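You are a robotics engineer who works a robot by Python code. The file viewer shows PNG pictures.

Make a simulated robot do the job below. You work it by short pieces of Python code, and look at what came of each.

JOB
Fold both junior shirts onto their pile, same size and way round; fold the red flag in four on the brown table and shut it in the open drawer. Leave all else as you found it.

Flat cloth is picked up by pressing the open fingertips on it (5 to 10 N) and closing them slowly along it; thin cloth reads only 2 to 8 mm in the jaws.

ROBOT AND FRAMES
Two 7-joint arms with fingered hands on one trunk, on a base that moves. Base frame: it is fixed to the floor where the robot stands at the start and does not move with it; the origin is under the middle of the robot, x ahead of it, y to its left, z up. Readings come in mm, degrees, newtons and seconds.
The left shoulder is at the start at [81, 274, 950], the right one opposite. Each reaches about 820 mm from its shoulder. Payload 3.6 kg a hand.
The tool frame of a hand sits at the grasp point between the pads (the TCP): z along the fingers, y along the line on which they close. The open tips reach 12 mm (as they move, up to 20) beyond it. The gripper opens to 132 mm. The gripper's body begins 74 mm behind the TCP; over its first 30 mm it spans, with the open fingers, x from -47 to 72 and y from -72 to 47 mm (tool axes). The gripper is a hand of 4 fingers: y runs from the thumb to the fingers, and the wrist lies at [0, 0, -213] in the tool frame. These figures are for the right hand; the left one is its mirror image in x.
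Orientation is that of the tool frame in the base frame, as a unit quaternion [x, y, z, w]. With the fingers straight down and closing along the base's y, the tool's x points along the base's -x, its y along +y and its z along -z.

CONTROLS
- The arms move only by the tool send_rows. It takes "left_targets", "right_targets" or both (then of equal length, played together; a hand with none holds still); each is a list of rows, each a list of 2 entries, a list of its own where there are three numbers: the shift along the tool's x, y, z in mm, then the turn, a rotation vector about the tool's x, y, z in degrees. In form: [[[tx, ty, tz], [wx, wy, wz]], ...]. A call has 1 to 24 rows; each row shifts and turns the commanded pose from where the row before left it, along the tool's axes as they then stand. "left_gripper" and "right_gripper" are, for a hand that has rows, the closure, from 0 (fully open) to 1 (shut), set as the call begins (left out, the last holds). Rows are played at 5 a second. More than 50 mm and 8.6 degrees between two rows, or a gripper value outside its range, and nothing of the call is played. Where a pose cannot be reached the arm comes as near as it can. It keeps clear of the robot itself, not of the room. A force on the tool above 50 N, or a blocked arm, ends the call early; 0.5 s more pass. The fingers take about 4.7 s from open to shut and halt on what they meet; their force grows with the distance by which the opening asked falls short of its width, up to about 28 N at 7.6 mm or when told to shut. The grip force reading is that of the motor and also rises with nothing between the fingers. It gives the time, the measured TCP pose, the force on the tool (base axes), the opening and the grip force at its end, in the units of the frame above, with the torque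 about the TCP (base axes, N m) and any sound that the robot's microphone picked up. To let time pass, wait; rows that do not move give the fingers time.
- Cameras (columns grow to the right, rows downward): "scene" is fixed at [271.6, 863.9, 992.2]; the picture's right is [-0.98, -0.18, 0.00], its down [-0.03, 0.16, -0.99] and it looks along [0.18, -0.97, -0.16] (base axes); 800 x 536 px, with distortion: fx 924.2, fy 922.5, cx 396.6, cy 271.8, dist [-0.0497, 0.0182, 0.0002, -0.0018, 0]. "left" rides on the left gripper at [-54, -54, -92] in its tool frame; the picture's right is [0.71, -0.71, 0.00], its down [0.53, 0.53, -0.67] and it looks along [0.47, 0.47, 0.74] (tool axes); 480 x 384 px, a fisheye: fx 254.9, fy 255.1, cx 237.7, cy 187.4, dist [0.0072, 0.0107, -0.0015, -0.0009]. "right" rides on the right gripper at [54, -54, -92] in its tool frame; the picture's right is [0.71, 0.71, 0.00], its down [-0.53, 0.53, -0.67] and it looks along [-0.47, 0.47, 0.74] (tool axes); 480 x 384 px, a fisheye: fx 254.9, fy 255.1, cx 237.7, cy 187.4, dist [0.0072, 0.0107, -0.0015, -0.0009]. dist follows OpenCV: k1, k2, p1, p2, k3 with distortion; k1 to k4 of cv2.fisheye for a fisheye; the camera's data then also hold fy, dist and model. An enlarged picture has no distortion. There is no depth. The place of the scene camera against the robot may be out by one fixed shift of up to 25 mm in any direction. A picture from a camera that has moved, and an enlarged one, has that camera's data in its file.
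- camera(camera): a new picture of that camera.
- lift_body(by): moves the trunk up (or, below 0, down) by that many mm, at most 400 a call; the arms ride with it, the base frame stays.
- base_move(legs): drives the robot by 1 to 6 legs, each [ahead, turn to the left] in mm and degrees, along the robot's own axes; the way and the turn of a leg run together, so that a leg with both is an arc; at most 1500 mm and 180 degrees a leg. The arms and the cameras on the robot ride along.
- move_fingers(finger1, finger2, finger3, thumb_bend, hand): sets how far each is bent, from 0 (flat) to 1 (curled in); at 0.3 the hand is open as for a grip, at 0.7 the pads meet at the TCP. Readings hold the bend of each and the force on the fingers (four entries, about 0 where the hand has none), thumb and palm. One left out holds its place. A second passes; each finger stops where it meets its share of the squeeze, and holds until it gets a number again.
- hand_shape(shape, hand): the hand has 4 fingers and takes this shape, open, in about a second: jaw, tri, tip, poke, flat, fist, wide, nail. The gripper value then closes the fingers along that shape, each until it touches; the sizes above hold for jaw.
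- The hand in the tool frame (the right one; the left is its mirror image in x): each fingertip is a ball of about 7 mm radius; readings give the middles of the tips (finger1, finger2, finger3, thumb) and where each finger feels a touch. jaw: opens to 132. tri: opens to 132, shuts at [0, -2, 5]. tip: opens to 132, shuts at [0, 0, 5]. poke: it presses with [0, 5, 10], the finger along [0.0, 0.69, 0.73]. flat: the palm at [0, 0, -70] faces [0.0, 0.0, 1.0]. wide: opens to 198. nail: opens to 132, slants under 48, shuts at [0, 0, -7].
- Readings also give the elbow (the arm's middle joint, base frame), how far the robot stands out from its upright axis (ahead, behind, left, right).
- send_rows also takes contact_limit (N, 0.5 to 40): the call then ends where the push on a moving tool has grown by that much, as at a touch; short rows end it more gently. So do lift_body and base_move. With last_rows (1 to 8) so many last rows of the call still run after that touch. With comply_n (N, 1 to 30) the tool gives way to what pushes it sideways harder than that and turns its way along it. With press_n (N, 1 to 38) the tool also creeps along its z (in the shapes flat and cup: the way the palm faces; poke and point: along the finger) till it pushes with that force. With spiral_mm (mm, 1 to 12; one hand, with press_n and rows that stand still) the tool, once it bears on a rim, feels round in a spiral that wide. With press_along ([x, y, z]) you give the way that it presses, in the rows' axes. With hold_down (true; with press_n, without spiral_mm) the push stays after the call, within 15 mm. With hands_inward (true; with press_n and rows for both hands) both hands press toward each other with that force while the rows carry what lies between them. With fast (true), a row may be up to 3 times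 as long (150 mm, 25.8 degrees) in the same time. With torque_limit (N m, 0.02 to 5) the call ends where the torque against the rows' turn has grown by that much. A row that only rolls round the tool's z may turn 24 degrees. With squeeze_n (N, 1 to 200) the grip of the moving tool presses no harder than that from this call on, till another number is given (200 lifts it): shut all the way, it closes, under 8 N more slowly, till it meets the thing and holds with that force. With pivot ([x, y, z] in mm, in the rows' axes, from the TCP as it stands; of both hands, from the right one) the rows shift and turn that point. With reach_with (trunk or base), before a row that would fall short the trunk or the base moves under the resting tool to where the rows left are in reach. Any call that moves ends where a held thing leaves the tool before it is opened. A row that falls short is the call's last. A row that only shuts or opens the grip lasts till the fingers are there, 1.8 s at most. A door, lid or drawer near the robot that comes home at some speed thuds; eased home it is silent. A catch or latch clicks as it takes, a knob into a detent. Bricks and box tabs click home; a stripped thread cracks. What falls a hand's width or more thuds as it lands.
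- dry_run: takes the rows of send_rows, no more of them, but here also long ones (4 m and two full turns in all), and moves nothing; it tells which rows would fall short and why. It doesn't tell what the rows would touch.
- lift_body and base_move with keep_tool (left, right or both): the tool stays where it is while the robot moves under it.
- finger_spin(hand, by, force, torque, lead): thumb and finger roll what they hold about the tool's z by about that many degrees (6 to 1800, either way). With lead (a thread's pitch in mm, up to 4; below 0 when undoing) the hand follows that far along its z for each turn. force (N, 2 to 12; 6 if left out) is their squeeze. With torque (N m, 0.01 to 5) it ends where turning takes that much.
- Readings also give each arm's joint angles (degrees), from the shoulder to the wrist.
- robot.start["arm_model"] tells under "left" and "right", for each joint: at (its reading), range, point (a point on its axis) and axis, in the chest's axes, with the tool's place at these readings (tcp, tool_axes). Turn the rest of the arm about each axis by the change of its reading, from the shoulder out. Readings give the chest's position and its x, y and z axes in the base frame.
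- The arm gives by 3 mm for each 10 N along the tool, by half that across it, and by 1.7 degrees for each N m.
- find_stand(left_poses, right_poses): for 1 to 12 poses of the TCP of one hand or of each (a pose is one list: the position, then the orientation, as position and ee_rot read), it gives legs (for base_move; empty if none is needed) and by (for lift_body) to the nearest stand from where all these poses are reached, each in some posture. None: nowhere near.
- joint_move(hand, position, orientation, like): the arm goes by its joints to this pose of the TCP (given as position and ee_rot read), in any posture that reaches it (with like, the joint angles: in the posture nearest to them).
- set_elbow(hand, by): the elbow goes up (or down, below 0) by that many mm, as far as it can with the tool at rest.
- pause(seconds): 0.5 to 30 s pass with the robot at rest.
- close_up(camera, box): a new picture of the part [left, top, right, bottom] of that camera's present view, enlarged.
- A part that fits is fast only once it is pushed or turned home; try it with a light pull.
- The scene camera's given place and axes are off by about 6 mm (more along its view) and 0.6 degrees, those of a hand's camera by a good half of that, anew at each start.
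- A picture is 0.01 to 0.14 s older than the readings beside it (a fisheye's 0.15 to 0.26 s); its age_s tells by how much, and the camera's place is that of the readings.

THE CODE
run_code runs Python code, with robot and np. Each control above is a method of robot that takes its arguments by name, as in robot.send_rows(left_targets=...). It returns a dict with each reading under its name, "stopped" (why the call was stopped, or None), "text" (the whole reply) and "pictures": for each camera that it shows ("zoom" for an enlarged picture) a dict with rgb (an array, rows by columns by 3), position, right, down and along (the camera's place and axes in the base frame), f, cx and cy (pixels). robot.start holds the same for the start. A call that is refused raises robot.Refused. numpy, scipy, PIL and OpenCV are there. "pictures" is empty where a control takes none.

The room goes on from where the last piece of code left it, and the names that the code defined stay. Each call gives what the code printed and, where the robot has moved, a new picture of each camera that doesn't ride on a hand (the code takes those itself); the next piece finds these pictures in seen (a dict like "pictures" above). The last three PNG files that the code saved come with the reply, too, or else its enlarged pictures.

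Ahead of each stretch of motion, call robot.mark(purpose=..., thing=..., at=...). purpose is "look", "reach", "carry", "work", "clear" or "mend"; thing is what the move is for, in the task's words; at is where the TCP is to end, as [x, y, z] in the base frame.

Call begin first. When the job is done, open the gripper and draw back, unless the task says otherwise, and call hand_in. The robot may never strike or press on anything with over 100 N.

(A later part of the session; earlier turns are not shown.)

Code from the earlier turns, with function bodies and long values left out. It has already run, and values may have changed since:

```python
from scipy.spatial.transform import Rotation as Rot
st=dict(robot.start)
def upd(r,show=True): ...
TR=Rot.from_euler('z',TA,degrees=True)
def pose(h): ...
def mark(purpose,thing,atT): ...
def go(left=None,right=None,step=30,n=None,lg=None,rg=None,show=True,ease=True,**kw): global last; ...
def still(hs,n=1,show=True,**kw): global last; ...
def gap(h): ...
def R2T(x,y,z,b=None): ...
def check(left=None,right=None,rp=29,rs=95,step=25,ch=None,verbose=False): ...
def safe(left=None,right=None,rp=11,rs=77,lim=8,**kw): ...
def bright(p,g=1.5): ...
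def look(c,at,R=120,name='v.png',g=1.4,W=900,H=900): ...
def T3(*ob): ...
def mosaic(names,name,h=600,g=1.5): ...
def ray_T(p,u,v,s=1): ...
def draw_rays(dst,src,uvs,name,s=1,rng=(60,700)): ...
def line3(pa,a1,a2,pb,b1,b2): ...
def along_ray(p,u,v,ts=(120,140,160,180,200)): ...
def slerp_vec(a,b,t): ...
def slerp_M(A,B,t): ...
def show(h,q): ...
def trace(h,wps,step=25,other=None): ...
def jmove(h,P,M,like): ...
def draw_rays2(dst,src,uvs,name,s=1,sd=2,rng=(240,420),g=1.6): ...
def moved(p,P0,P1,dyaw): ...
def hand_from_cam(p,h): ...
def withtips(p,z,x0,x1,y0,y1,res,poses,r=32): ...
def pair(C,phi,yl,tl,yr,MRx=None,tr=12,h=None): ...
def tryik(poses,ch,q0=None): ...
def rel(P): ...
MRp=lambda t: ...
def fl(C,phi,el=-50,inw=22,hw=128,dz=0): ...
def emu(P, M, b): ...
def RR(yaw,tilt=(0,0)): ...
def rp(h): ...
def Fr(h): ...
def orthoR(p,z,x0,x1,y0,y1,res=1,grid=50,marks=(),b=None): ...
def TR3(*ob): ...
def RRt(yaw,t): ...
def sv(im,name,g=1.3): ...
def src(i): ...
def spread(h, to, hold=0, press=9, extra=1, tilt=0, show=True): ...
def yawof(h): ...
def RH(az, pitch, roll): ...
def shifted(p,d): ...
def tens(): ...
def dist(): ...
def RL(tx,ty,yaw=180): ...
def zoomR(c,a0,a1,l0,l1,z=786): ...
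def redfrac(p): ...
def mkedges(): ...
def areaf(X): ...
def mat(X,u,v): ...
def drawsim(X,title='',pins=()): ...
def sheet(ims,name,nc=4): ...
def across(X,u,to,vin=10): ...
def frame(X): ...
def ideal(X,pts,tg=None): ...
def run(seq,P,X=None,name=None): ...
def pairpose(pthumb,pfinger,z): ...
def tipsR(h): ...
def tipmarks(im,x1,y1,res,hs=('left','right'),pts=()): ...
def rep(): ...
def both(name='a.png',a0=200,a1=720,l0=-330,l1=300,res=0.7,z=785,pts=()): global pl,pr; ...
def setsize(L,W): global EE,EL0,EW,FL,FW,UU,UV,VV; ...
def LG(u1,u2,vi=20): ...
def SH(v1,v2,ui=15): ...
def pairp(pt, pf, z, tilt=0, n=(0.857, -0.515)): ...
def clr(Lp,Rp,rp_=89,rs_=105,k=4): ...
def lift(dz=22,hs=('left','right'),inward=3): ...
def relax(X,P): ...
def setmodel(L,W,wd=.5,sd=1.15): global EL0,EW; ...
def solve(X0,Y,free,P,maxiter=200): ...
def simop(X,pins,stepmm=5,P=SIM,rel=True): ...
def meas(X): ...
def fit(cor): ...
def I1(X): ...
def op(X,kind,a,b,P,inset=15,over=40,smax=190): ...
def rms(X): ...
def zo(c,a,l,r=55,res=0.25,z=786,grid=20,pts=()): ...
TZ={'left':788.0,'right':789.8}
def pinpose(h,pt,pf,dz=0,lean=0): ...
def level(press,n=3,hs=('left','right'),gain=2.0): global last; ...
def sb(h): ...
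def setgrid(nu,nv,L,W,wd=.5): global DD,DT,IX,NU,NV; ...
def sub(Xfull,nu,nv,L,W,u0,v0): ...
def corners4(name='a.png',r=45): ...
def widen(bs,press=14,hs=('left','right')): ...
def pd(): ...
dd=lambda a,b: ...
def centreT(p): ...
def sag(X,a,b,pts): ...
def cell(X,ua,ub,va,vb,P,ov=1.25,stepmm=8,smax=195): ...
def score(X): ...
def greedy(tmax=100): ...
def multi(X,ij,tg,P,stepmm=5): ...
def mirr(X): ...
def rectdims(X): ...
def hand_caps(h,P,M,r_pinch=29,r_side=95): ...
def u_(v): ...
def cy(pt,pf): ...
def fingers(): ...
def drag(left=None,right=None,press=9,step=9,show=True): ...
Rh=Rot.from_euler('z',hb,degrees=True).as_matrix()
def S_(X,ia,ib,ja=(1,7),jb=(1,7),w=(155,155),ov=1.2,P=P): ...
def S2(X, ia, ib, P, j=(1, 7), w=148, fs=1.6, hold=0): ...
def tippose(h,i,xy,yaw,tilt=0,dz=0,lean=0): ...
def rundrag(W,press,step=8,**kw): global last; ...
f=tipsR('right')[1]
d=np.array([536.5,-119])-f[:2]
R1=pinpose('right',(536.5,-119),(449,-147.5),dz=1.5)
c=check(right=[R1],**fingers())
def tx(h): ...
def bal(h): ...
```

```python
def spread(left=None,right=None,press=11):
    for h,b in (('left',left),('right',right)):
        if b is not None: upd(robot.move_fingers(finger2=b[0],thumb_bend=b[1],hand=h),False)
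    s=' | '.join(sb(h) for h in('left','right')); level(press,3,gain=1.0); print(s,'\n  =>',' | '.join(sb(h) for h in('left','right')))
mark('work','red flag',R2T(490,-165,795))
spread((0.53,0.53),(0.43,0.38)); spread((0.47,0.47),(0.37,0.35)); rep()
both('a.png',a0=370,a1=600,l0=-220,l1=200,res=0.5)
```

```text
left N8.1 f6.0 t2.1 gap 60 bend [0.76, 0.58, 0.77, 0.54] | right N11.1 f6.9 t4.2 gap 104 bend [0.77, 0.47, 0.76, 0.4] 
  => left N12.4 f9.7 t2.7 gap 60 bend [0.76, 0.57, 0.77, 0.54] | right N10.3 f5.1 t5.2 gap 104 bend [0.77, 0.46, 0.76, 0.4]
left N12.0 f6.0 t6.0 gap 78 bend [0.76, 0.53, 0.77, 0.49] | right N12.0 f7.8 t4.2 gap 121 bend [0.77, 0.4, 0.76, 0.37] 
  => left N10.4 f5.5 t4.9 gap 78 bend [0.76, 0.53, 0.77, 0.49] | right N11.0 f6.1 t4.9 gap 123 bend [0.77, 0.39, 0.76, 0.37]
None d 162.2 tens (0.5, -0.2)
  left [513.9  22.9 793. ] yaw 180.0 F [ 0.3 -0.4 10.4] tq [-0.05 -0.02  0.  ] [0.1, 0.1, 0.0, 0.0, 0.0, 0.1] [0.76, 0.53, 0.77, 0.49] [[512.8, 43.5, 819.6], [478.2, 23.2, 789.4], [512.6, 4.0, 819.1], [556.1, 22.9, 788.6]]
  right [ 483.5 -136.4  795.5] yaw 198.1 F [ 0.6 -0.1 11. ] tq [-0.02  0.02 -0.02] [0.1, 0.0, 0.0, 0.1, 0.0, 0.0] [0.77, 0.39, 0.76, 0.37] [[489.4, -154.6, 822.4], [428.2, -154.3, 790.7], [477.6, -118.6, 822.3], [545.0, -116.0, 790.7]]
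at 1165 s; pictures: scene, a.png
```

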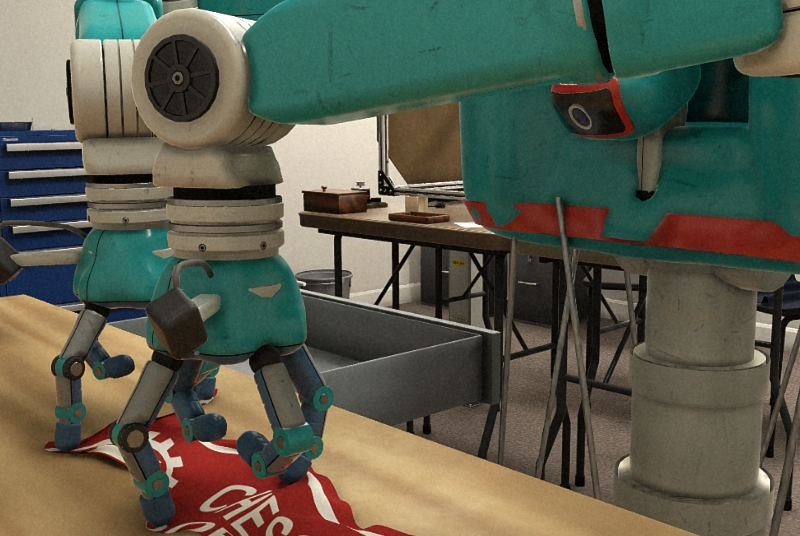

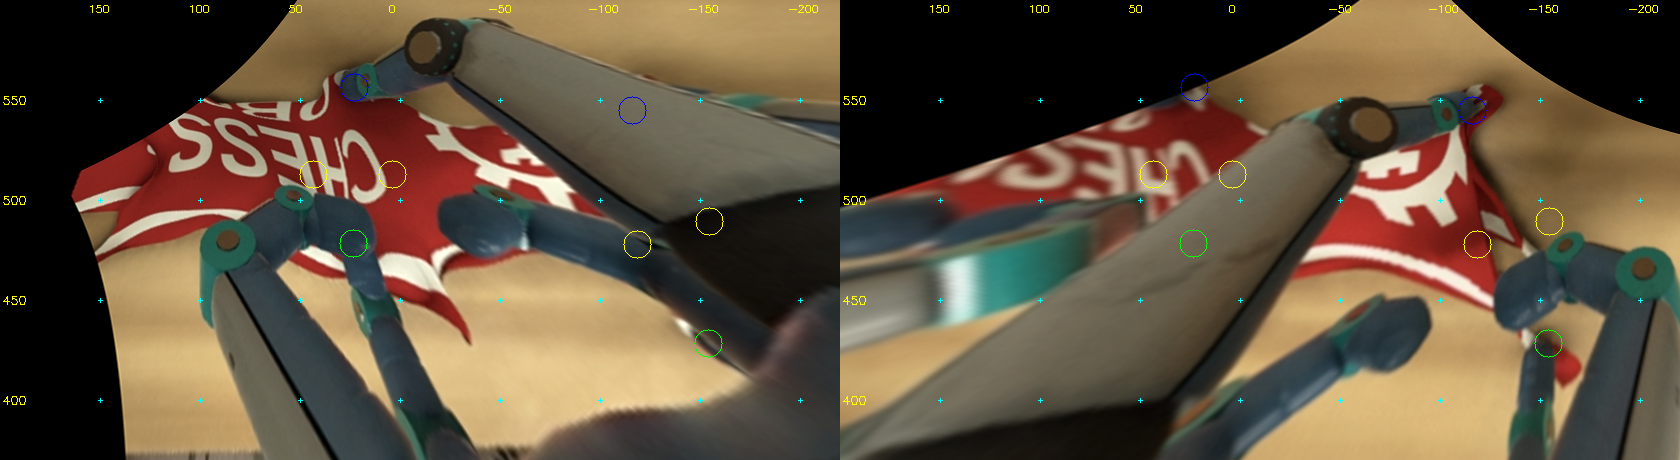

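```python
drag(right=[(485,-158,187)],press=11,step=6); print(sb('left'),'|',sb('right'))
both('a.png',a0=370,a1=600,l0=-240,l1=200,res=0.5)
```

```text
n 3 hands (47.3, 'sideA', 'sideB', 0) arms (79.2, 'fore', 'wrist', 0) ik err 0.0 q end {'left': [82, 18, -77, 66, -98, 81, 64], 'right': [81, 43, -86, 91, -93, 74, 58]}
[2 rows] every row is in reach
None [514.5  22.9 793.2] [ 485.1 -155.8  795. ] d 181.1 [-0.1 -0.8 10.2] [ 0.3  4.1 11.5] tension (0.9, 4.0)
left N10.2 f5.7 t4.5 gap 81 bend [0.76, 0.52, 0.77, 0.48] | right N11.5 f6.6 t4.9 gap 126 bend [0.77, 0.37, 0.76, 0.37]
at 1168 s; pictures: scene, a.png
```

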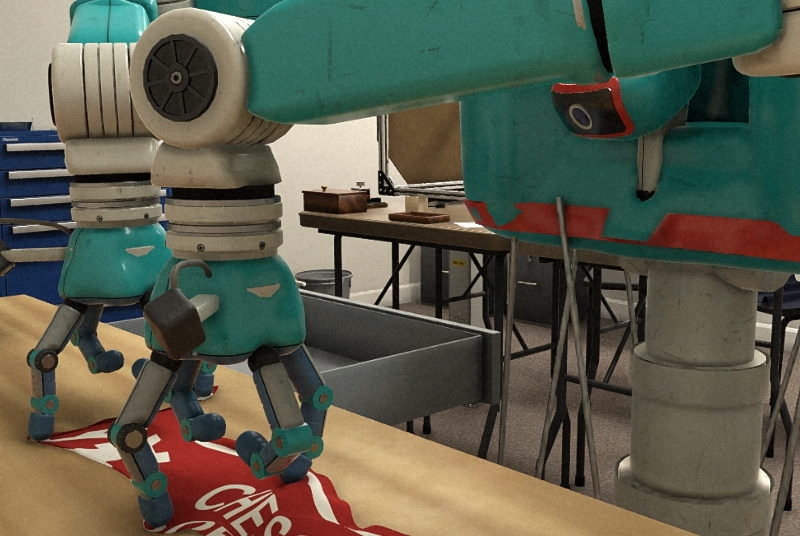

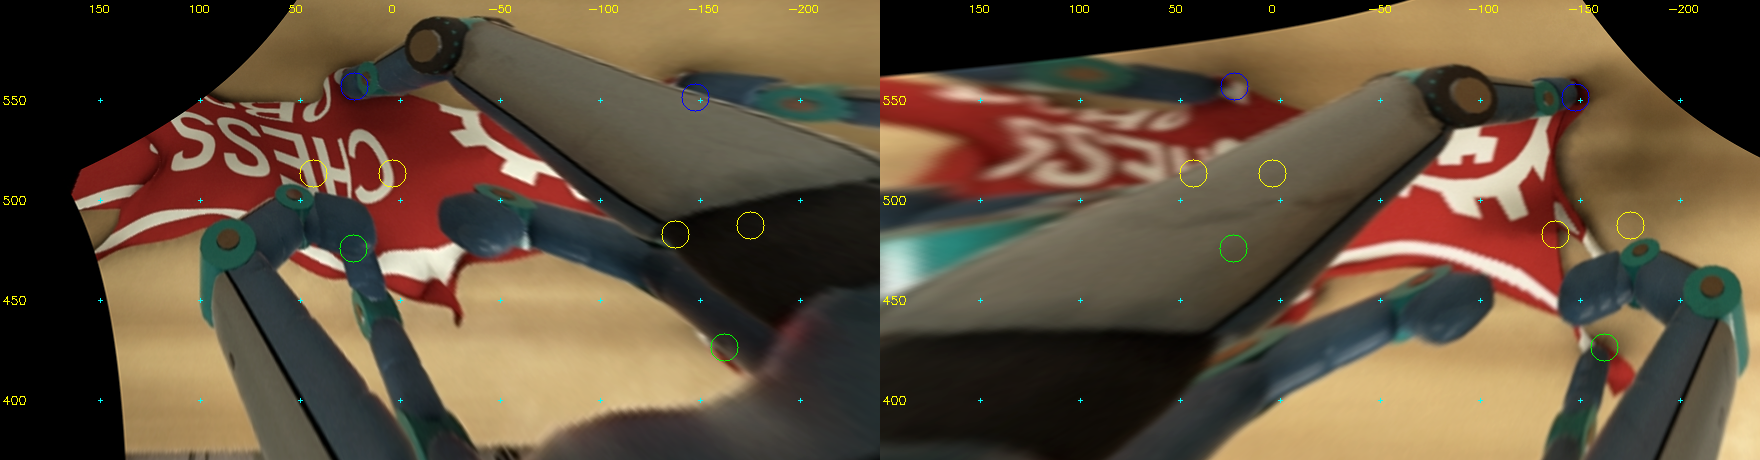

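```python
drag(right=[(485,-173,181)],press=12,step=5); print(sb('left'),'|',sb('right')); print(tipsR('left')[[1,3]],tipsR('right')[[1,3]])
both('a.png',a0=370,a1=600,l0=-240,l1=200,res=0.5)
A=zo('right',540,-160,r=45,res=0.2); B=zo('right',435,-170,r=45,res=0.2); C=zo('left',540,25,r=45,res=0.2); D=zo('left',475,20,r=45,res=0.2)
sv(np.hstack([C,D,A,B]),'b.png',1.4)
```

```text
n 2 hands (58.7, 'sideA', 'sideB', 0) arms (102.7, 'fore', 'wrist', 0) ik err 0.0 q end {'left': [82, 18, -77, 65, -98, 81, 63], 'right': [81, 45, -86, 92, -93, 74, 62]}
[1 rows] every row is in reach
None [514.3  22.7 793.1] [ 484.8 -171.8  794.9] d 196.7 [-0.3 -1.  11.8] [-0.3  4.7 11.6] tension (1.1, 4.5)
left N11.8 f6.4 t5.4 gap 81 bend [0.76, 0.52, 0.77, 0.48] | right N11.6 f5.6 t6.0 gap 129 bend [0.77, 0.37, 0.76, 0.37]
[[475.3  23.2 789.3]
 [556.5  22.6 788.7]] [[ 422.4 -173.5  789.9]
 [ 551.3 -170.4  790.3]]
at 1170 s; pictures: scene, a.png, b.png
```

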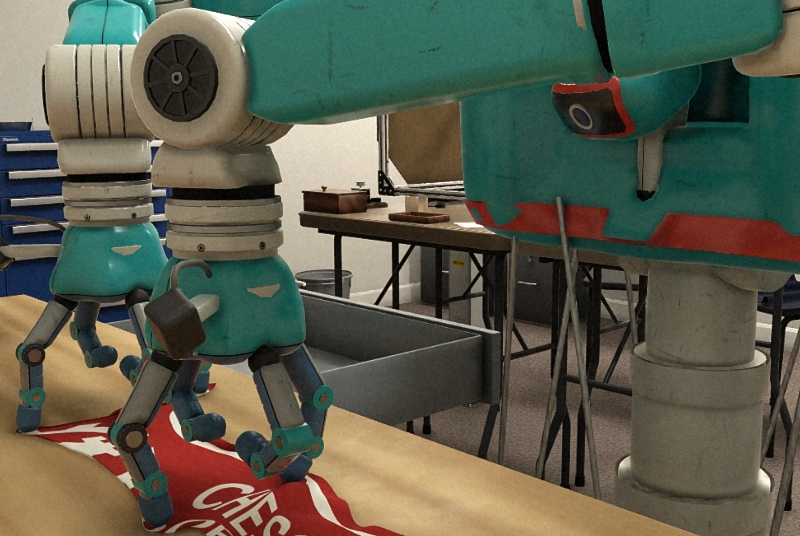

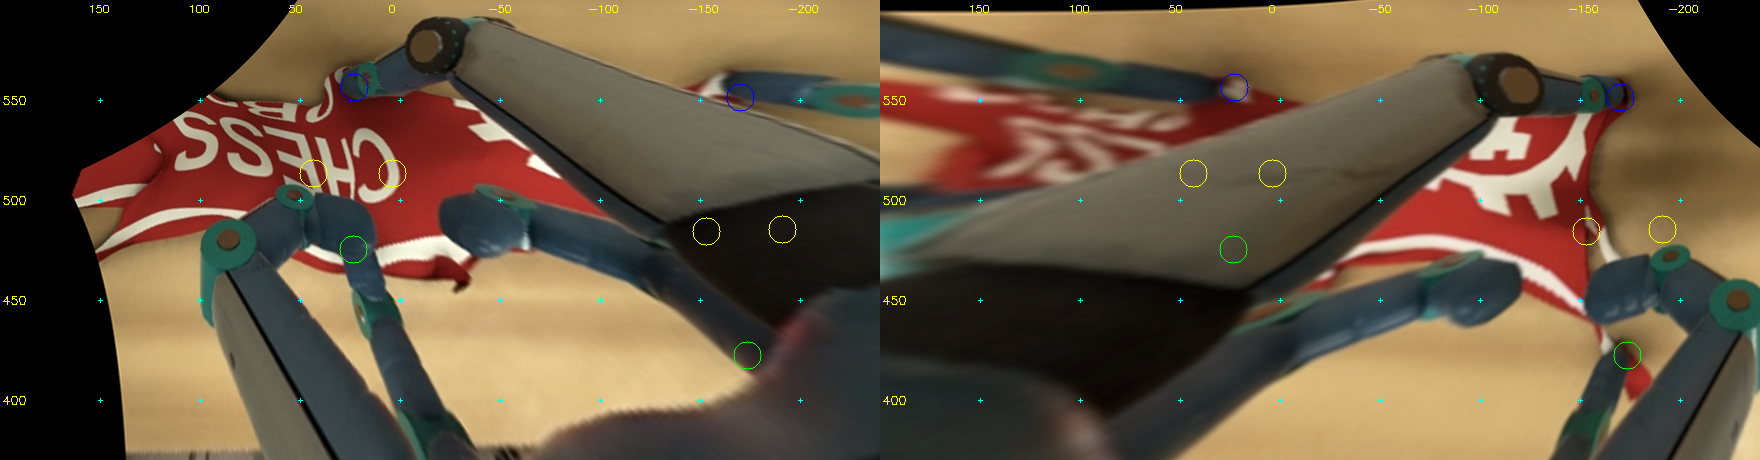

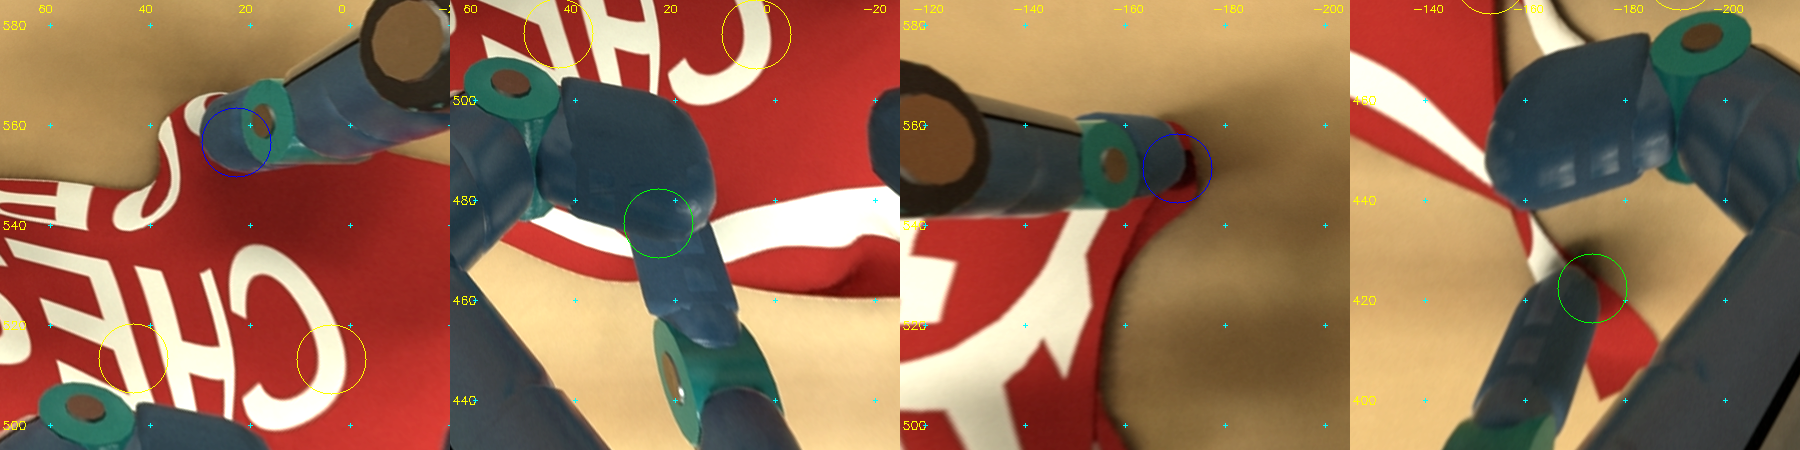

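```python
drag(right=[(485,-168,181)],press=8,step=5)
mark('reach','red flag',R2T(515,130,860))
lift(25,inward=2)
L1=(R2T(500,150,880),RR(195)); R1=(R2T(495,-45,880),RR(175))
r=safe(left=[L1],right=[R1],**fingers())
both('a.png',a0=370,a1=600,l0=-240,l1=230,res=0.5)
```

```text
n 1 hands (60.3, 'sideA', 'sideB', 0) arms (105.1, 'wrist', 'fore', 0) ik err 0.0 q end {'left': [82, 18, -77, 65, -98, 81, 63], 'right': [81, 44, -86, 91, -93, 74, 63]}
[1 rows] every row is in reach
None [513.9  22.7 793.2] [ 485.4 -171.5  794.8] d 196.2 [ 0.8 -0.7  9.7] [-0.3  0.1 11.3] tension (0.7, -0.0)
n 5 hands (60.8, 'sideA', 'sideB', 1) arms (103.4, 'fore', 'wrist', 0) ik err 0.0 q end {'left': [82, 43, -72, 90, -92, 88, 77], 'right': [92, 28, -81, 79, -86, 83, 74]}
[4 rows] every row is in reach
t=1173.3 stop=None baseT=[-353.2  697.6   -0.8] chestz=1097.0
 left: T=[149.2 841.1 879.9] z_ax=[ 0. -0. -1.] y_ax=[-0.97 -0.24 -0.  ] F=[-0.5 -0.   0.8] open=43.8 ff=0.0 q=[82, 43, -71, 90, -92, 88, 78]
 right: T=[140.5 646.5 880.9] z_ax=[ 0. -0. -1.] y_ax=[-1.   0.1 -0. ] F=[-1.1 -0.4 -0.9] open=60.3 ff=0.0 q=[92, 28, -80, 79, -86, 83, 74]
  >> stops so far: 2, the hardest at 73 N
at 1173 s; pictures: scene, a.png
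```

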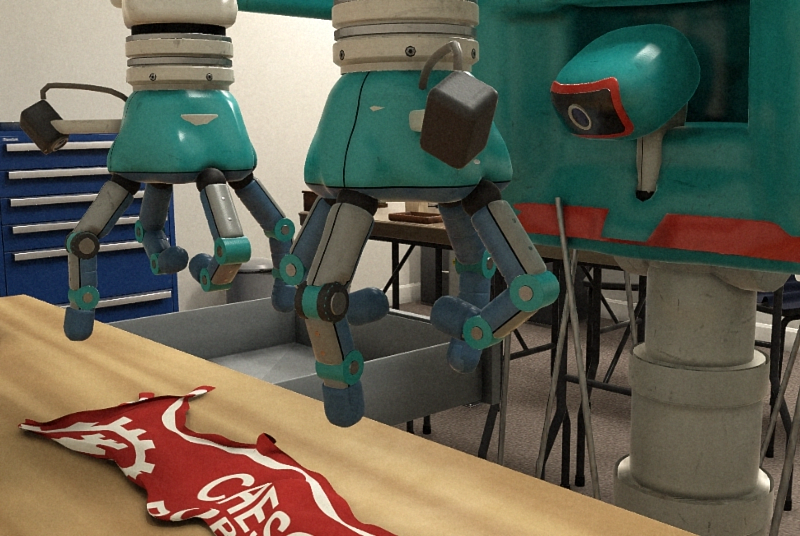

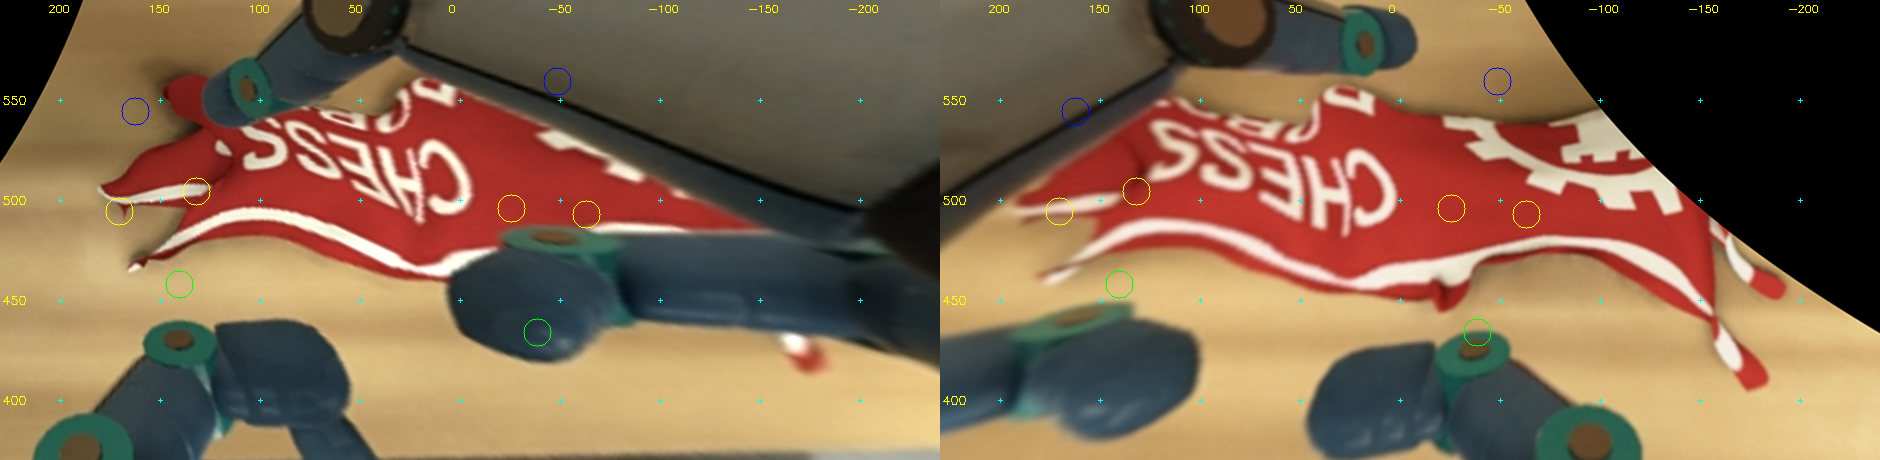

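```python
A=zo('left',510,135,r=65,res=0.22); B=zo('right',510,135,r=65,res=0.22)
sv(np.hstack([A,B]),'a.png',1.3)
A=zo('left',505,15,r=65,res=0.22); B=zo('right',505,15,r=65,res=0.22)
sv(np.hstack([A,B]),'b.png',1.3)
print(gap('left'),gap('right'))
```

```text
88.8 125.9
at 1173 s; pictures: a.png, b.png
```

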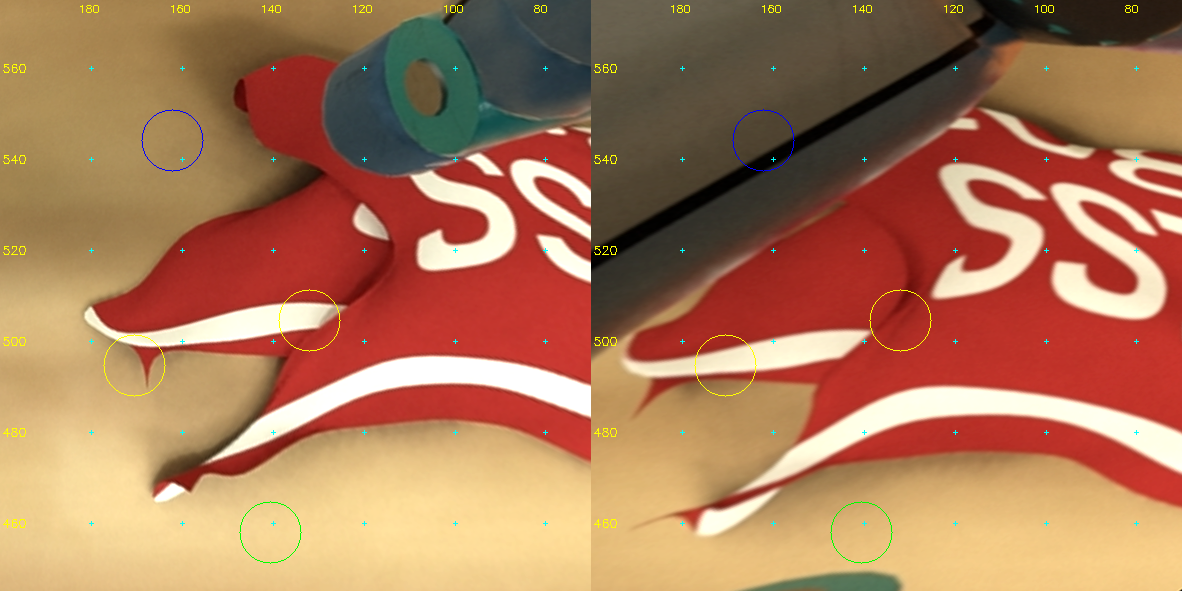

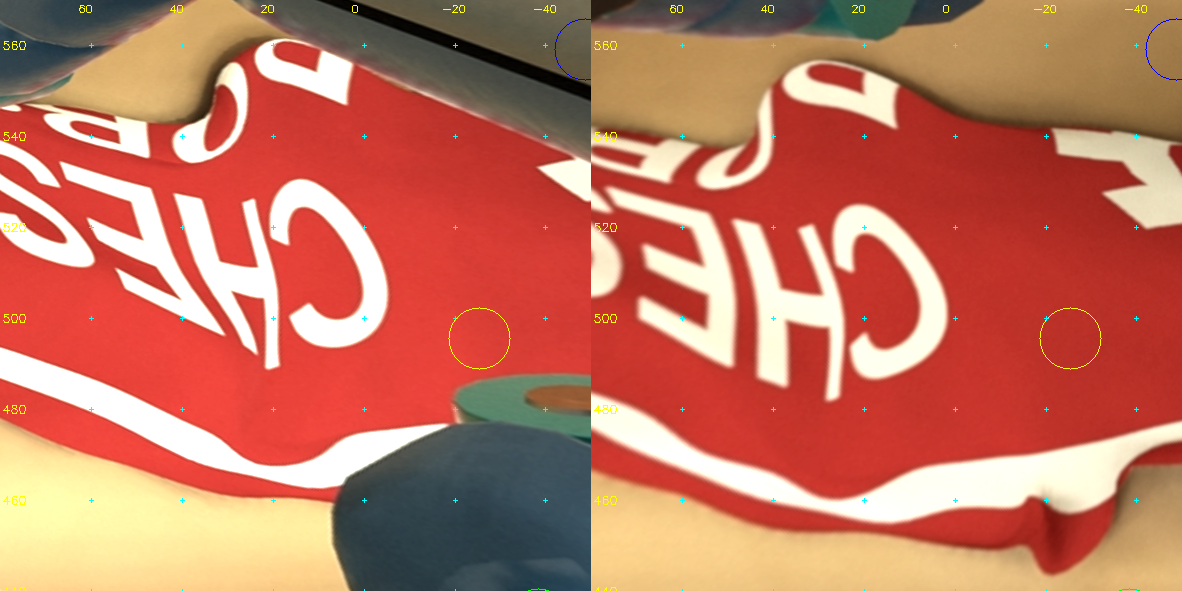

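```python
def pinposeG(h,pt,pf,dz=0,lean=0):
    # symmetric fingers assumed
    t=np.array(pt,float); f=np.array(pf,float); d=f-t; c=(t+f)/2
    M=RR(np.degrees(np.arctan2(d[1],d[0])))@Rot.from_euler('y',lean,degrees=True).as_matrix()
    return (R2T(c[0],c[1],TZ[h]+dz)-M@np.array([0,0,5.5]),M)
for ll,lr in ((0,0),(6,-6),(-6,6),(10,-10),(12,-12)):
    for st_l in (3,-8):
        Lp=pinposeG('left',(551,133),(505,114),lean=ll); Rp=pinposeG('right',(534,st_l),(483,st_l),lean=lr)
        print(ll,lr,st_l,(Lp[1][:,2]@Rh).round(2),clr(Lp,Rp,25,-1,3))
```

```text
0 0 3 [ 0.  0. -1.] [(('palm', 'palm'), 14.1), (('sideA', 'sideB'), 20.5), (('palm', 'sideB'), 22.1)]
0 0 -8 [ 0.  0. -1.] [(('sideA', 'sideB'), 24.7), (('palm', 'palm'), 24.9), (('palm', 'sideB'), 30.9)]
6 -6 3 [ 0.04 -0.1  -0.99] [(('sideA', 'sideB'), 22.8), (('palm', 'sideB'), 30.9), (('palm', 'palm'), 35.5)]
6 -6 -8 [ 0.04 -0.1  -0.99] [(('sideA', 'sideB'), 29.0), (('palm', 'sideB'), 40.3), (('palm', 'palm'), 46.5)]
-6 6 3 [-0.04  0.1  -0.99] [(('palm', 'palm'), -7.8), (('wrist', 'wrist'), -7.6), (('wrist', 'palm'), 2.2)]
-6 6 -8 [-0.04  0.1  -0.99] [(('wrist', 'wrist'), 2.8), (('palm', 'palm'), 2.9), (('wrist', 'palm'), 12.7)]
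10 -10 3 [ 0.07 -0.16 -0.98] [(('sideA', 'sideB'), 25.9), (('palm', 'sideB'), 37.9), (('f2', 'sideB'), 48.3)]
10 -10 -8 [ 0.07 -0.16 -0.98] [(('sideA', 'sideB'), 33.4), (('palm', 'sideB'), 47.8), (('f2', 'sideB'), 58.5)]
12 -12 3 [ 0.08 -0.19 -0.98] [(('sideA', 'sideB'), 27.9), (('palm', 'sideB'), 41.8), (('f2', 'sideB'), 52.3)]
12 -12 -8 [ 0.08 -0.19 -0.98] [(('sideA', 'sideB'), 36.0), (('palm', 'sideB'), 51.8), (('f2', 'sideB'), 62.4)]
at 1173 s; pictures: none, as the robot has not moved
```

```python
mark('reach','red flag',R2T(528,123,794))
upd(robot.move_fingers(finger2=0.59,thumb_bend=0.59,hand='left'),False); upd(robot.move_fingers(finger2=0.585,thumb_bend=0.585,hand='right'),False)
print(gap('left'),gap('right'))
L1=pinpose('left',(551,133),(505,114),dz=22,lean=5); R1=pinpose('right',(534,4),(483,4),dz=22,lean=-5)
r=safe(left=[L1],right=[R1],**fingers())
A=zo('left',520,130,r=65,res=0.22); B=zo('right',505,5,r=65,res=0.22)
sv(np.hstack([A,B]),'a.png',1.3)
```

```text
46.8 52.6
n 3 hands (27.4, 'sideA', 'sideB', 2) arms (75.5, 'fore', 'wrist', 2) ik err 0.0 q end {'left': [77, 35, -72, 76, -93, 80, 76], 'right': [87, 19, -82, 68, -90, 75, 66]}
[2 rows] every row is in reach
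t=1176.8 stop=None baseT=[-353.2  697.6   -0.8] chestz=1097.0
 left: T=[178.1 814.2 813.7] z_ax=[-0.03 -0.1  -0.99] y_ax=[-0.93 -0.36  0.07] F=[-0.8  0.   0.5] open=26.4 ff=0.0 q=[77, 36, -72, 76, -93, 80, 76]
 right: T=[155.4 693.7 816.8] z_ax=[ 0.01  0.09 -1.  ] y_ax=[-1.    0.02 -0.01] F=[-1.2  0.1 -0.6] open=27.0 ff=0.0 q=[87, 19, -82, 68, -90, 75, 66]
  >> stops so far: 2, the hardest at 73 N
at 1177 s; pictures: scene, a.png
```

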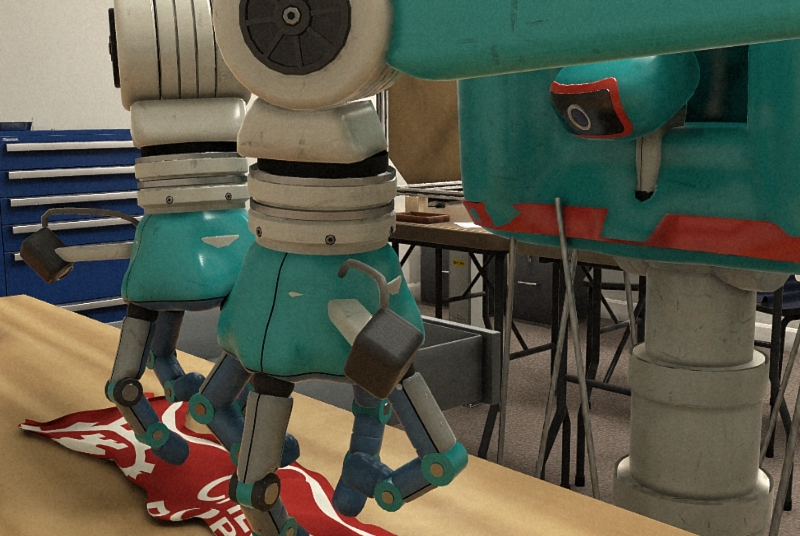

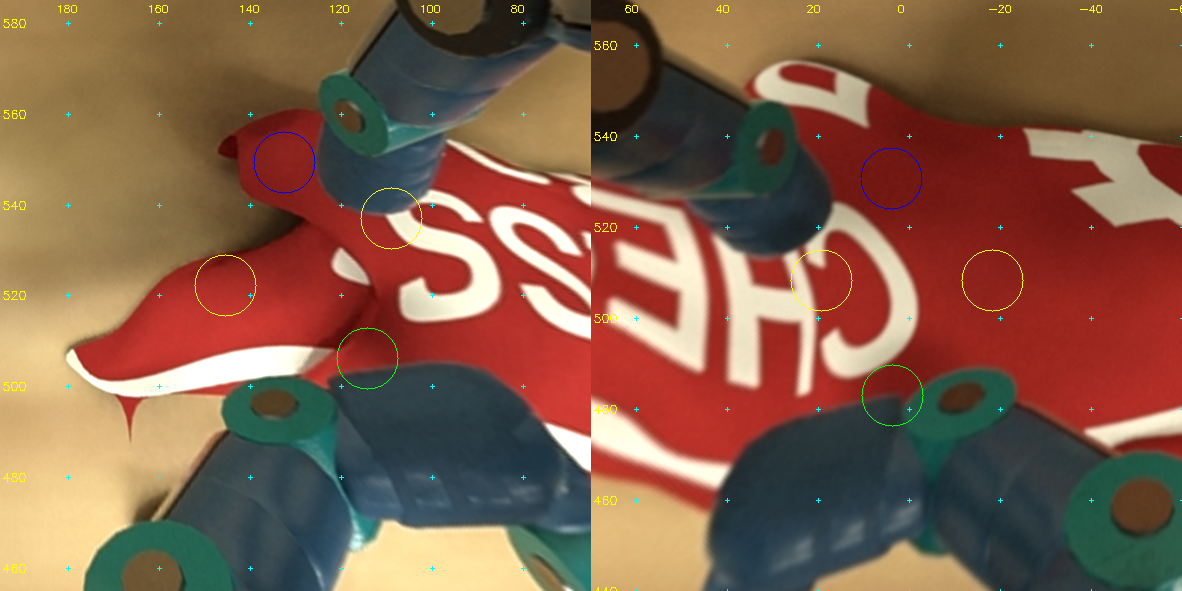

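```python
L1=pinpose('left',(549.5,131),(505,111.5),dz=6,lean=5); R1=pinpose('right',(535,3),(482,3),dz=6,lean=-5)
go(left=[L1],right=[R1],step=10,show=False)
mark('work','red flag',R2T(510,178,794))
still(['left','right'],4,show=False,press_n=8); level(9,3,gain=2); level(10,3,gain=2); rep(); print(sb('left'),'|',sb('right'))
A=zo('left',520,130,r=65,res=0.22); B=zo('right',505,5,r=65,res=0.22)
sv(np.hstack([A,B]),'a.png',1.3)
```

```text
None d 118.6 tens (-1.7, -2.2)
  left [529.  120.6 792.4] yaw 203.3 F [-1.5  2.2 10.2] tq [-0.02 -0.    0.  ] [0.0, 0.1, 0.0, 0.1, 0.0, 0.0] [0.76, 0.59, 0.77, 0.6] [[520.9, 142.1, 817.0], [505.9, 109.5, 788.9], [536.5, 105.9, 820.2], [547.1, 128.4, 789.0]]
  right [509.9   3.5 794.7] yaw 180.4 F [-1.6 -1.8  9.3] tq [0.07 0.03 0.  ] [0.0, 0.0, 0.0, 0.0, 0.1, 0.0] [0.77, 0.59, 0.76, 0.59] [[510.9, -18.1, 819.7], [483.5, 3.8, 792.0], [510.7, 19.6, 823.1], [531.5, 3.7, 791.6]]
left N10.2 f4.3 t5.9 gap 45 bend [0.76, 0.59, 0.77, 0.6] | right N9.3 f4.4 t4.9 gap 48 bend [0.77, 0.59, 0.76, 0.59]
at 1181 s; pictures: scene, a.png
```

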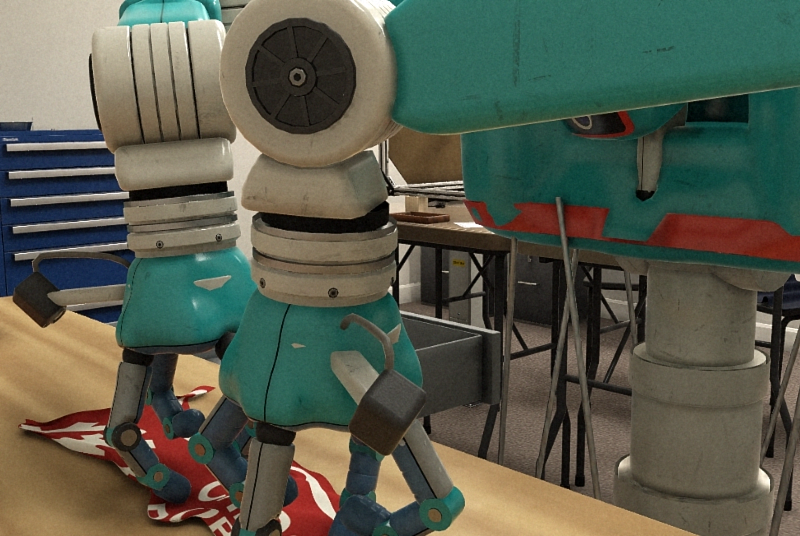

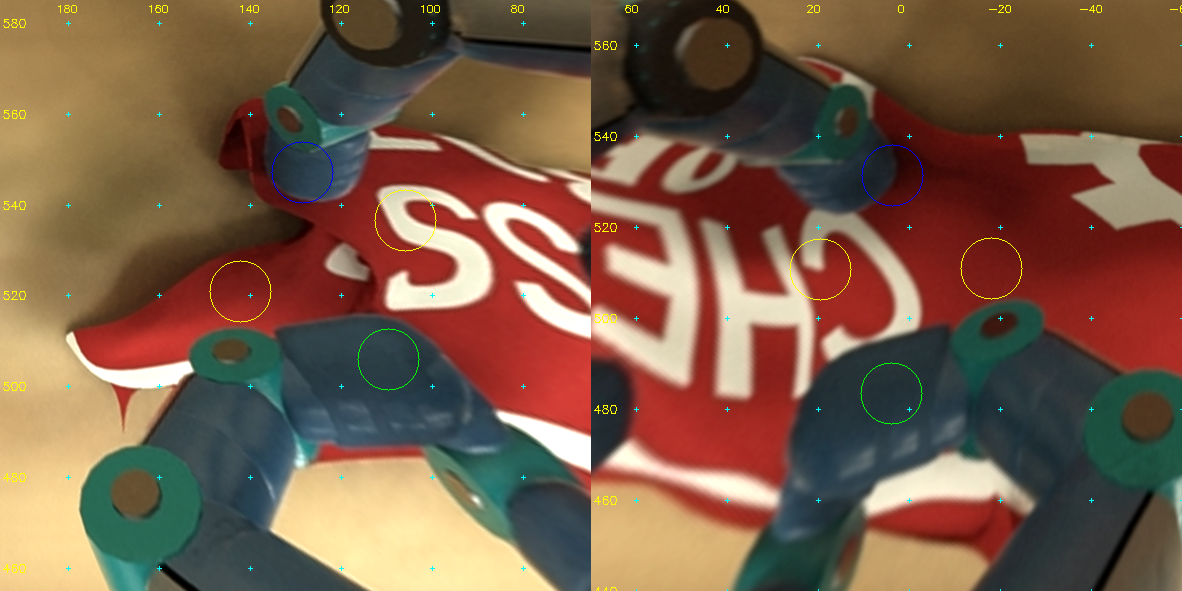

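```python
spread((0.52,0.53),(0.52,0.53)); spread((0.45,0.46),(0.46,0.47)); rep()
both('a.png',a0=400,a1=620,l0=-200,l1=240,res=0.5)
```

```text
left N8.0 f1.9 t6.1 gap 58 bend [0.76, 0.54, 0.77, 0.56] | right N7.9 f2.0 t5.9 gap 59 bend [0.77, 0.56, 0.76, 0.55] 
  => left N12.1 f4.2 t7.9 gap 58 bend [0.76, 0.54, 0.77, 0.56] | right N10.4 f3.5 t6.9 gap 57 bend [0.77, 0.56, 0.76, 0.55]
left N15.3 f-1.1 t16.4 gap 82 bend [0.76, 0.45, 0.77, 0.5] | right N12.2 f1.9 t10.3 gap 70 bend [0.77, 0.52, 0.76, 0.5] 
  => left N11.1 f-0.8 t11.9 gap 86 bend [0.76, 0.45, 0.77, 0.49] | right N11.0 f1.7 t9.3 gap 76 bend [0.77, 0.5, 0.76, 0.5]
None d 115.2 tens (1.9, -0.7)
  left [528.1 118.2 794.5] yaw 203.1 F [-3.6 -1.2 11.1] tq [ 0.09 -0.45  0.01] [0.1, 0.1, 0.0, 0.0, 0.0, 0.0] [0.76, 0.45, 0.77, 0.49] [[519.3, 139.5, 819.1], [484.5, 98.6, 791.4], [534.7, 103.2, 822.3], [562.9, 133.8, 789.3]]
  right [509.1   4.6 795.4] yaw 180.3 F [-3.4 -0.1 11. ] tq [ 0.05 -0.23 -0.04] [0.0, 0.0, 0.1, 0.0, 0.1, 0.1] [0.77, 0.5, 0.76, 0.5] [[509.6, -17.1, 820.3], [468.7, 5.4, 791.8], [509.4, 20.6, 823.9], [544.5, 4.4, 792.0]]
at 1187 s; pictures: scene, a.png
```

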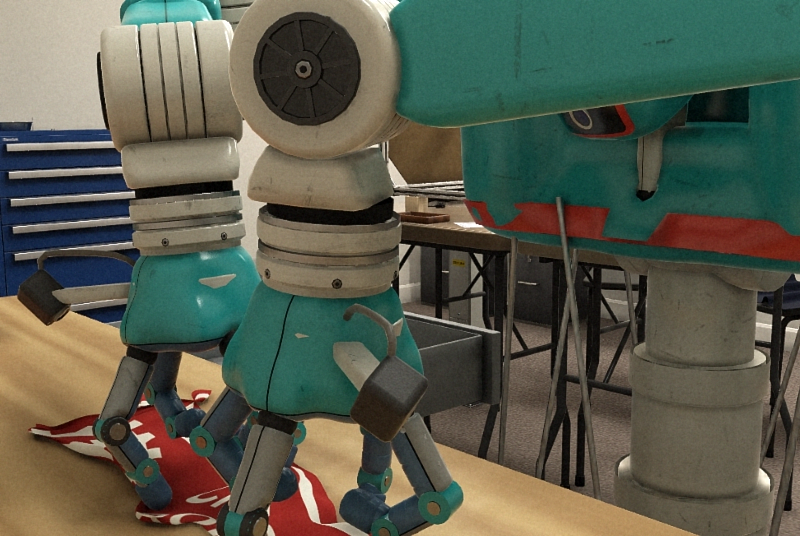

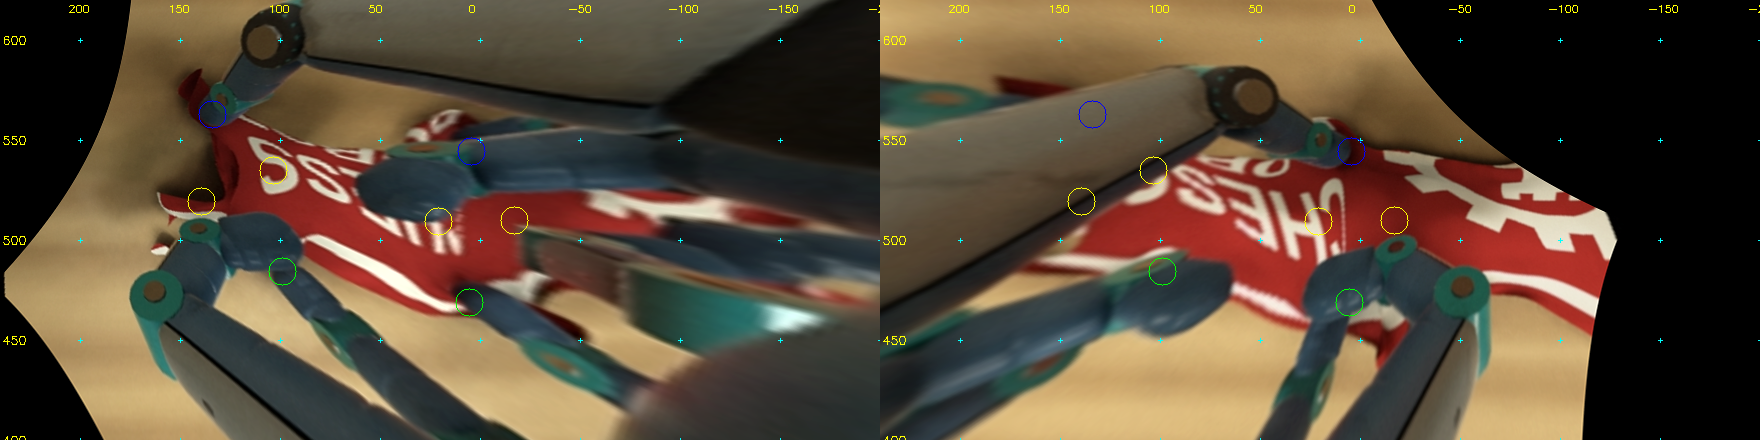

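```python
A=zo('left',515,120,r=70,res=0.22); B=zo('right',495,110,r=70,res=0.22)
sv(np.hstack([A,B]),'a.png',1.5)
A=zo('left',495,5,r=70,res=0.22); B=zo('right',495,5,r=70,res=0.22)
sv(np.hstack([A,B]),'b.png',1.5)
z=robot.close_up(camera='scene',box=[0,340,400,536])['pictures']['zoom']; sv(z['rgb'],'c.png',1.3)
```

```text
at 1192 s; pictures: a.png, b.png, c.png
```

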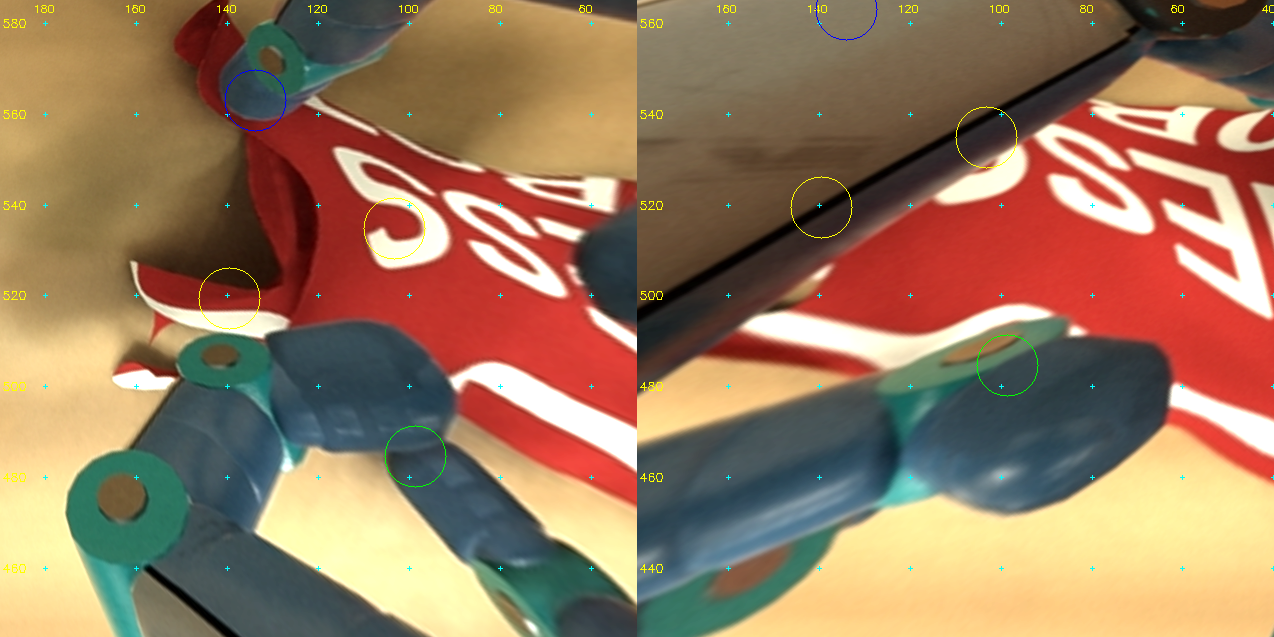

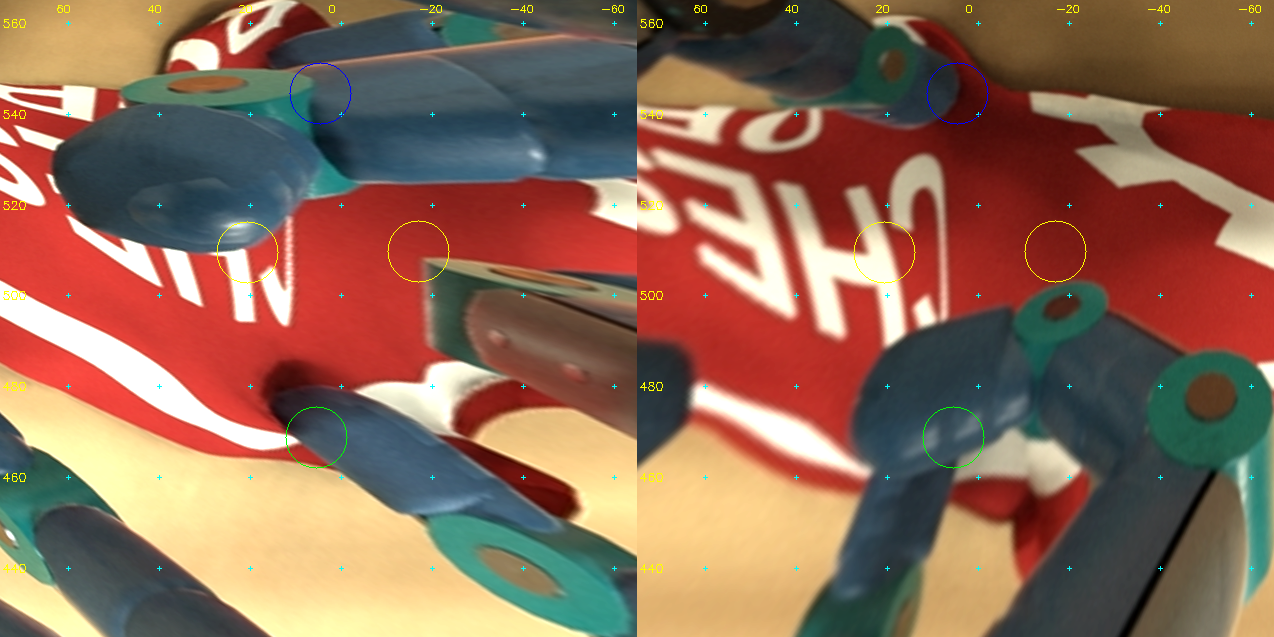

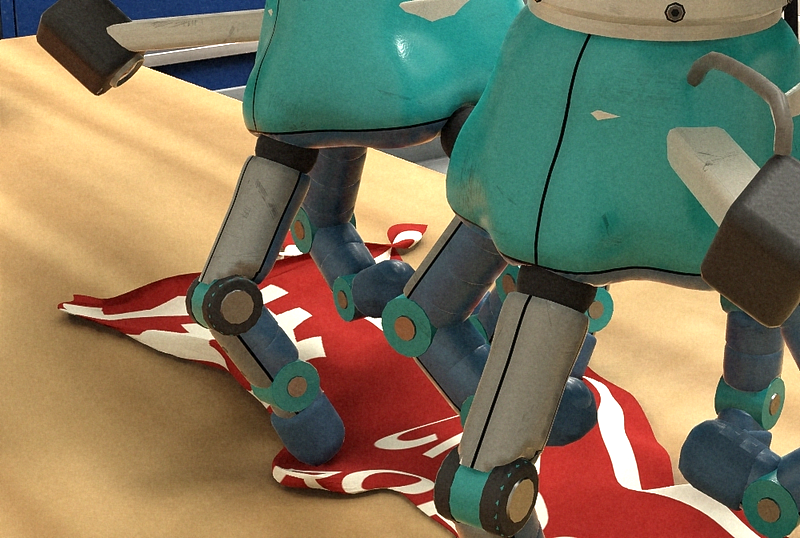

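```python
mark('mend','red flag',R2T(538,124,794))
P,M=pose('left'); go(left=[(P+[0,0,16],M)],step=10,show=False)
upd(robot.move_fingers(finger2=0.57,thumb_bend=0.57,hand='left'),False); print(gap('left'),st['left_fingertips'])
A=zo('left',520,125,r=65,res=0.22); B=zo('right',510,120,r=65,res=0.22)
sv(np.hstack([A,B]),'a.png',1.5)
```

```text
59.9 [[-20.5, 0.6, -26.7], [-0.2, 30.1, 4.9], [19.0, 0.8, -26.1], [-0.7, -29.8, 5.5]]
at 1195 s; pictures: scene, a.png
```

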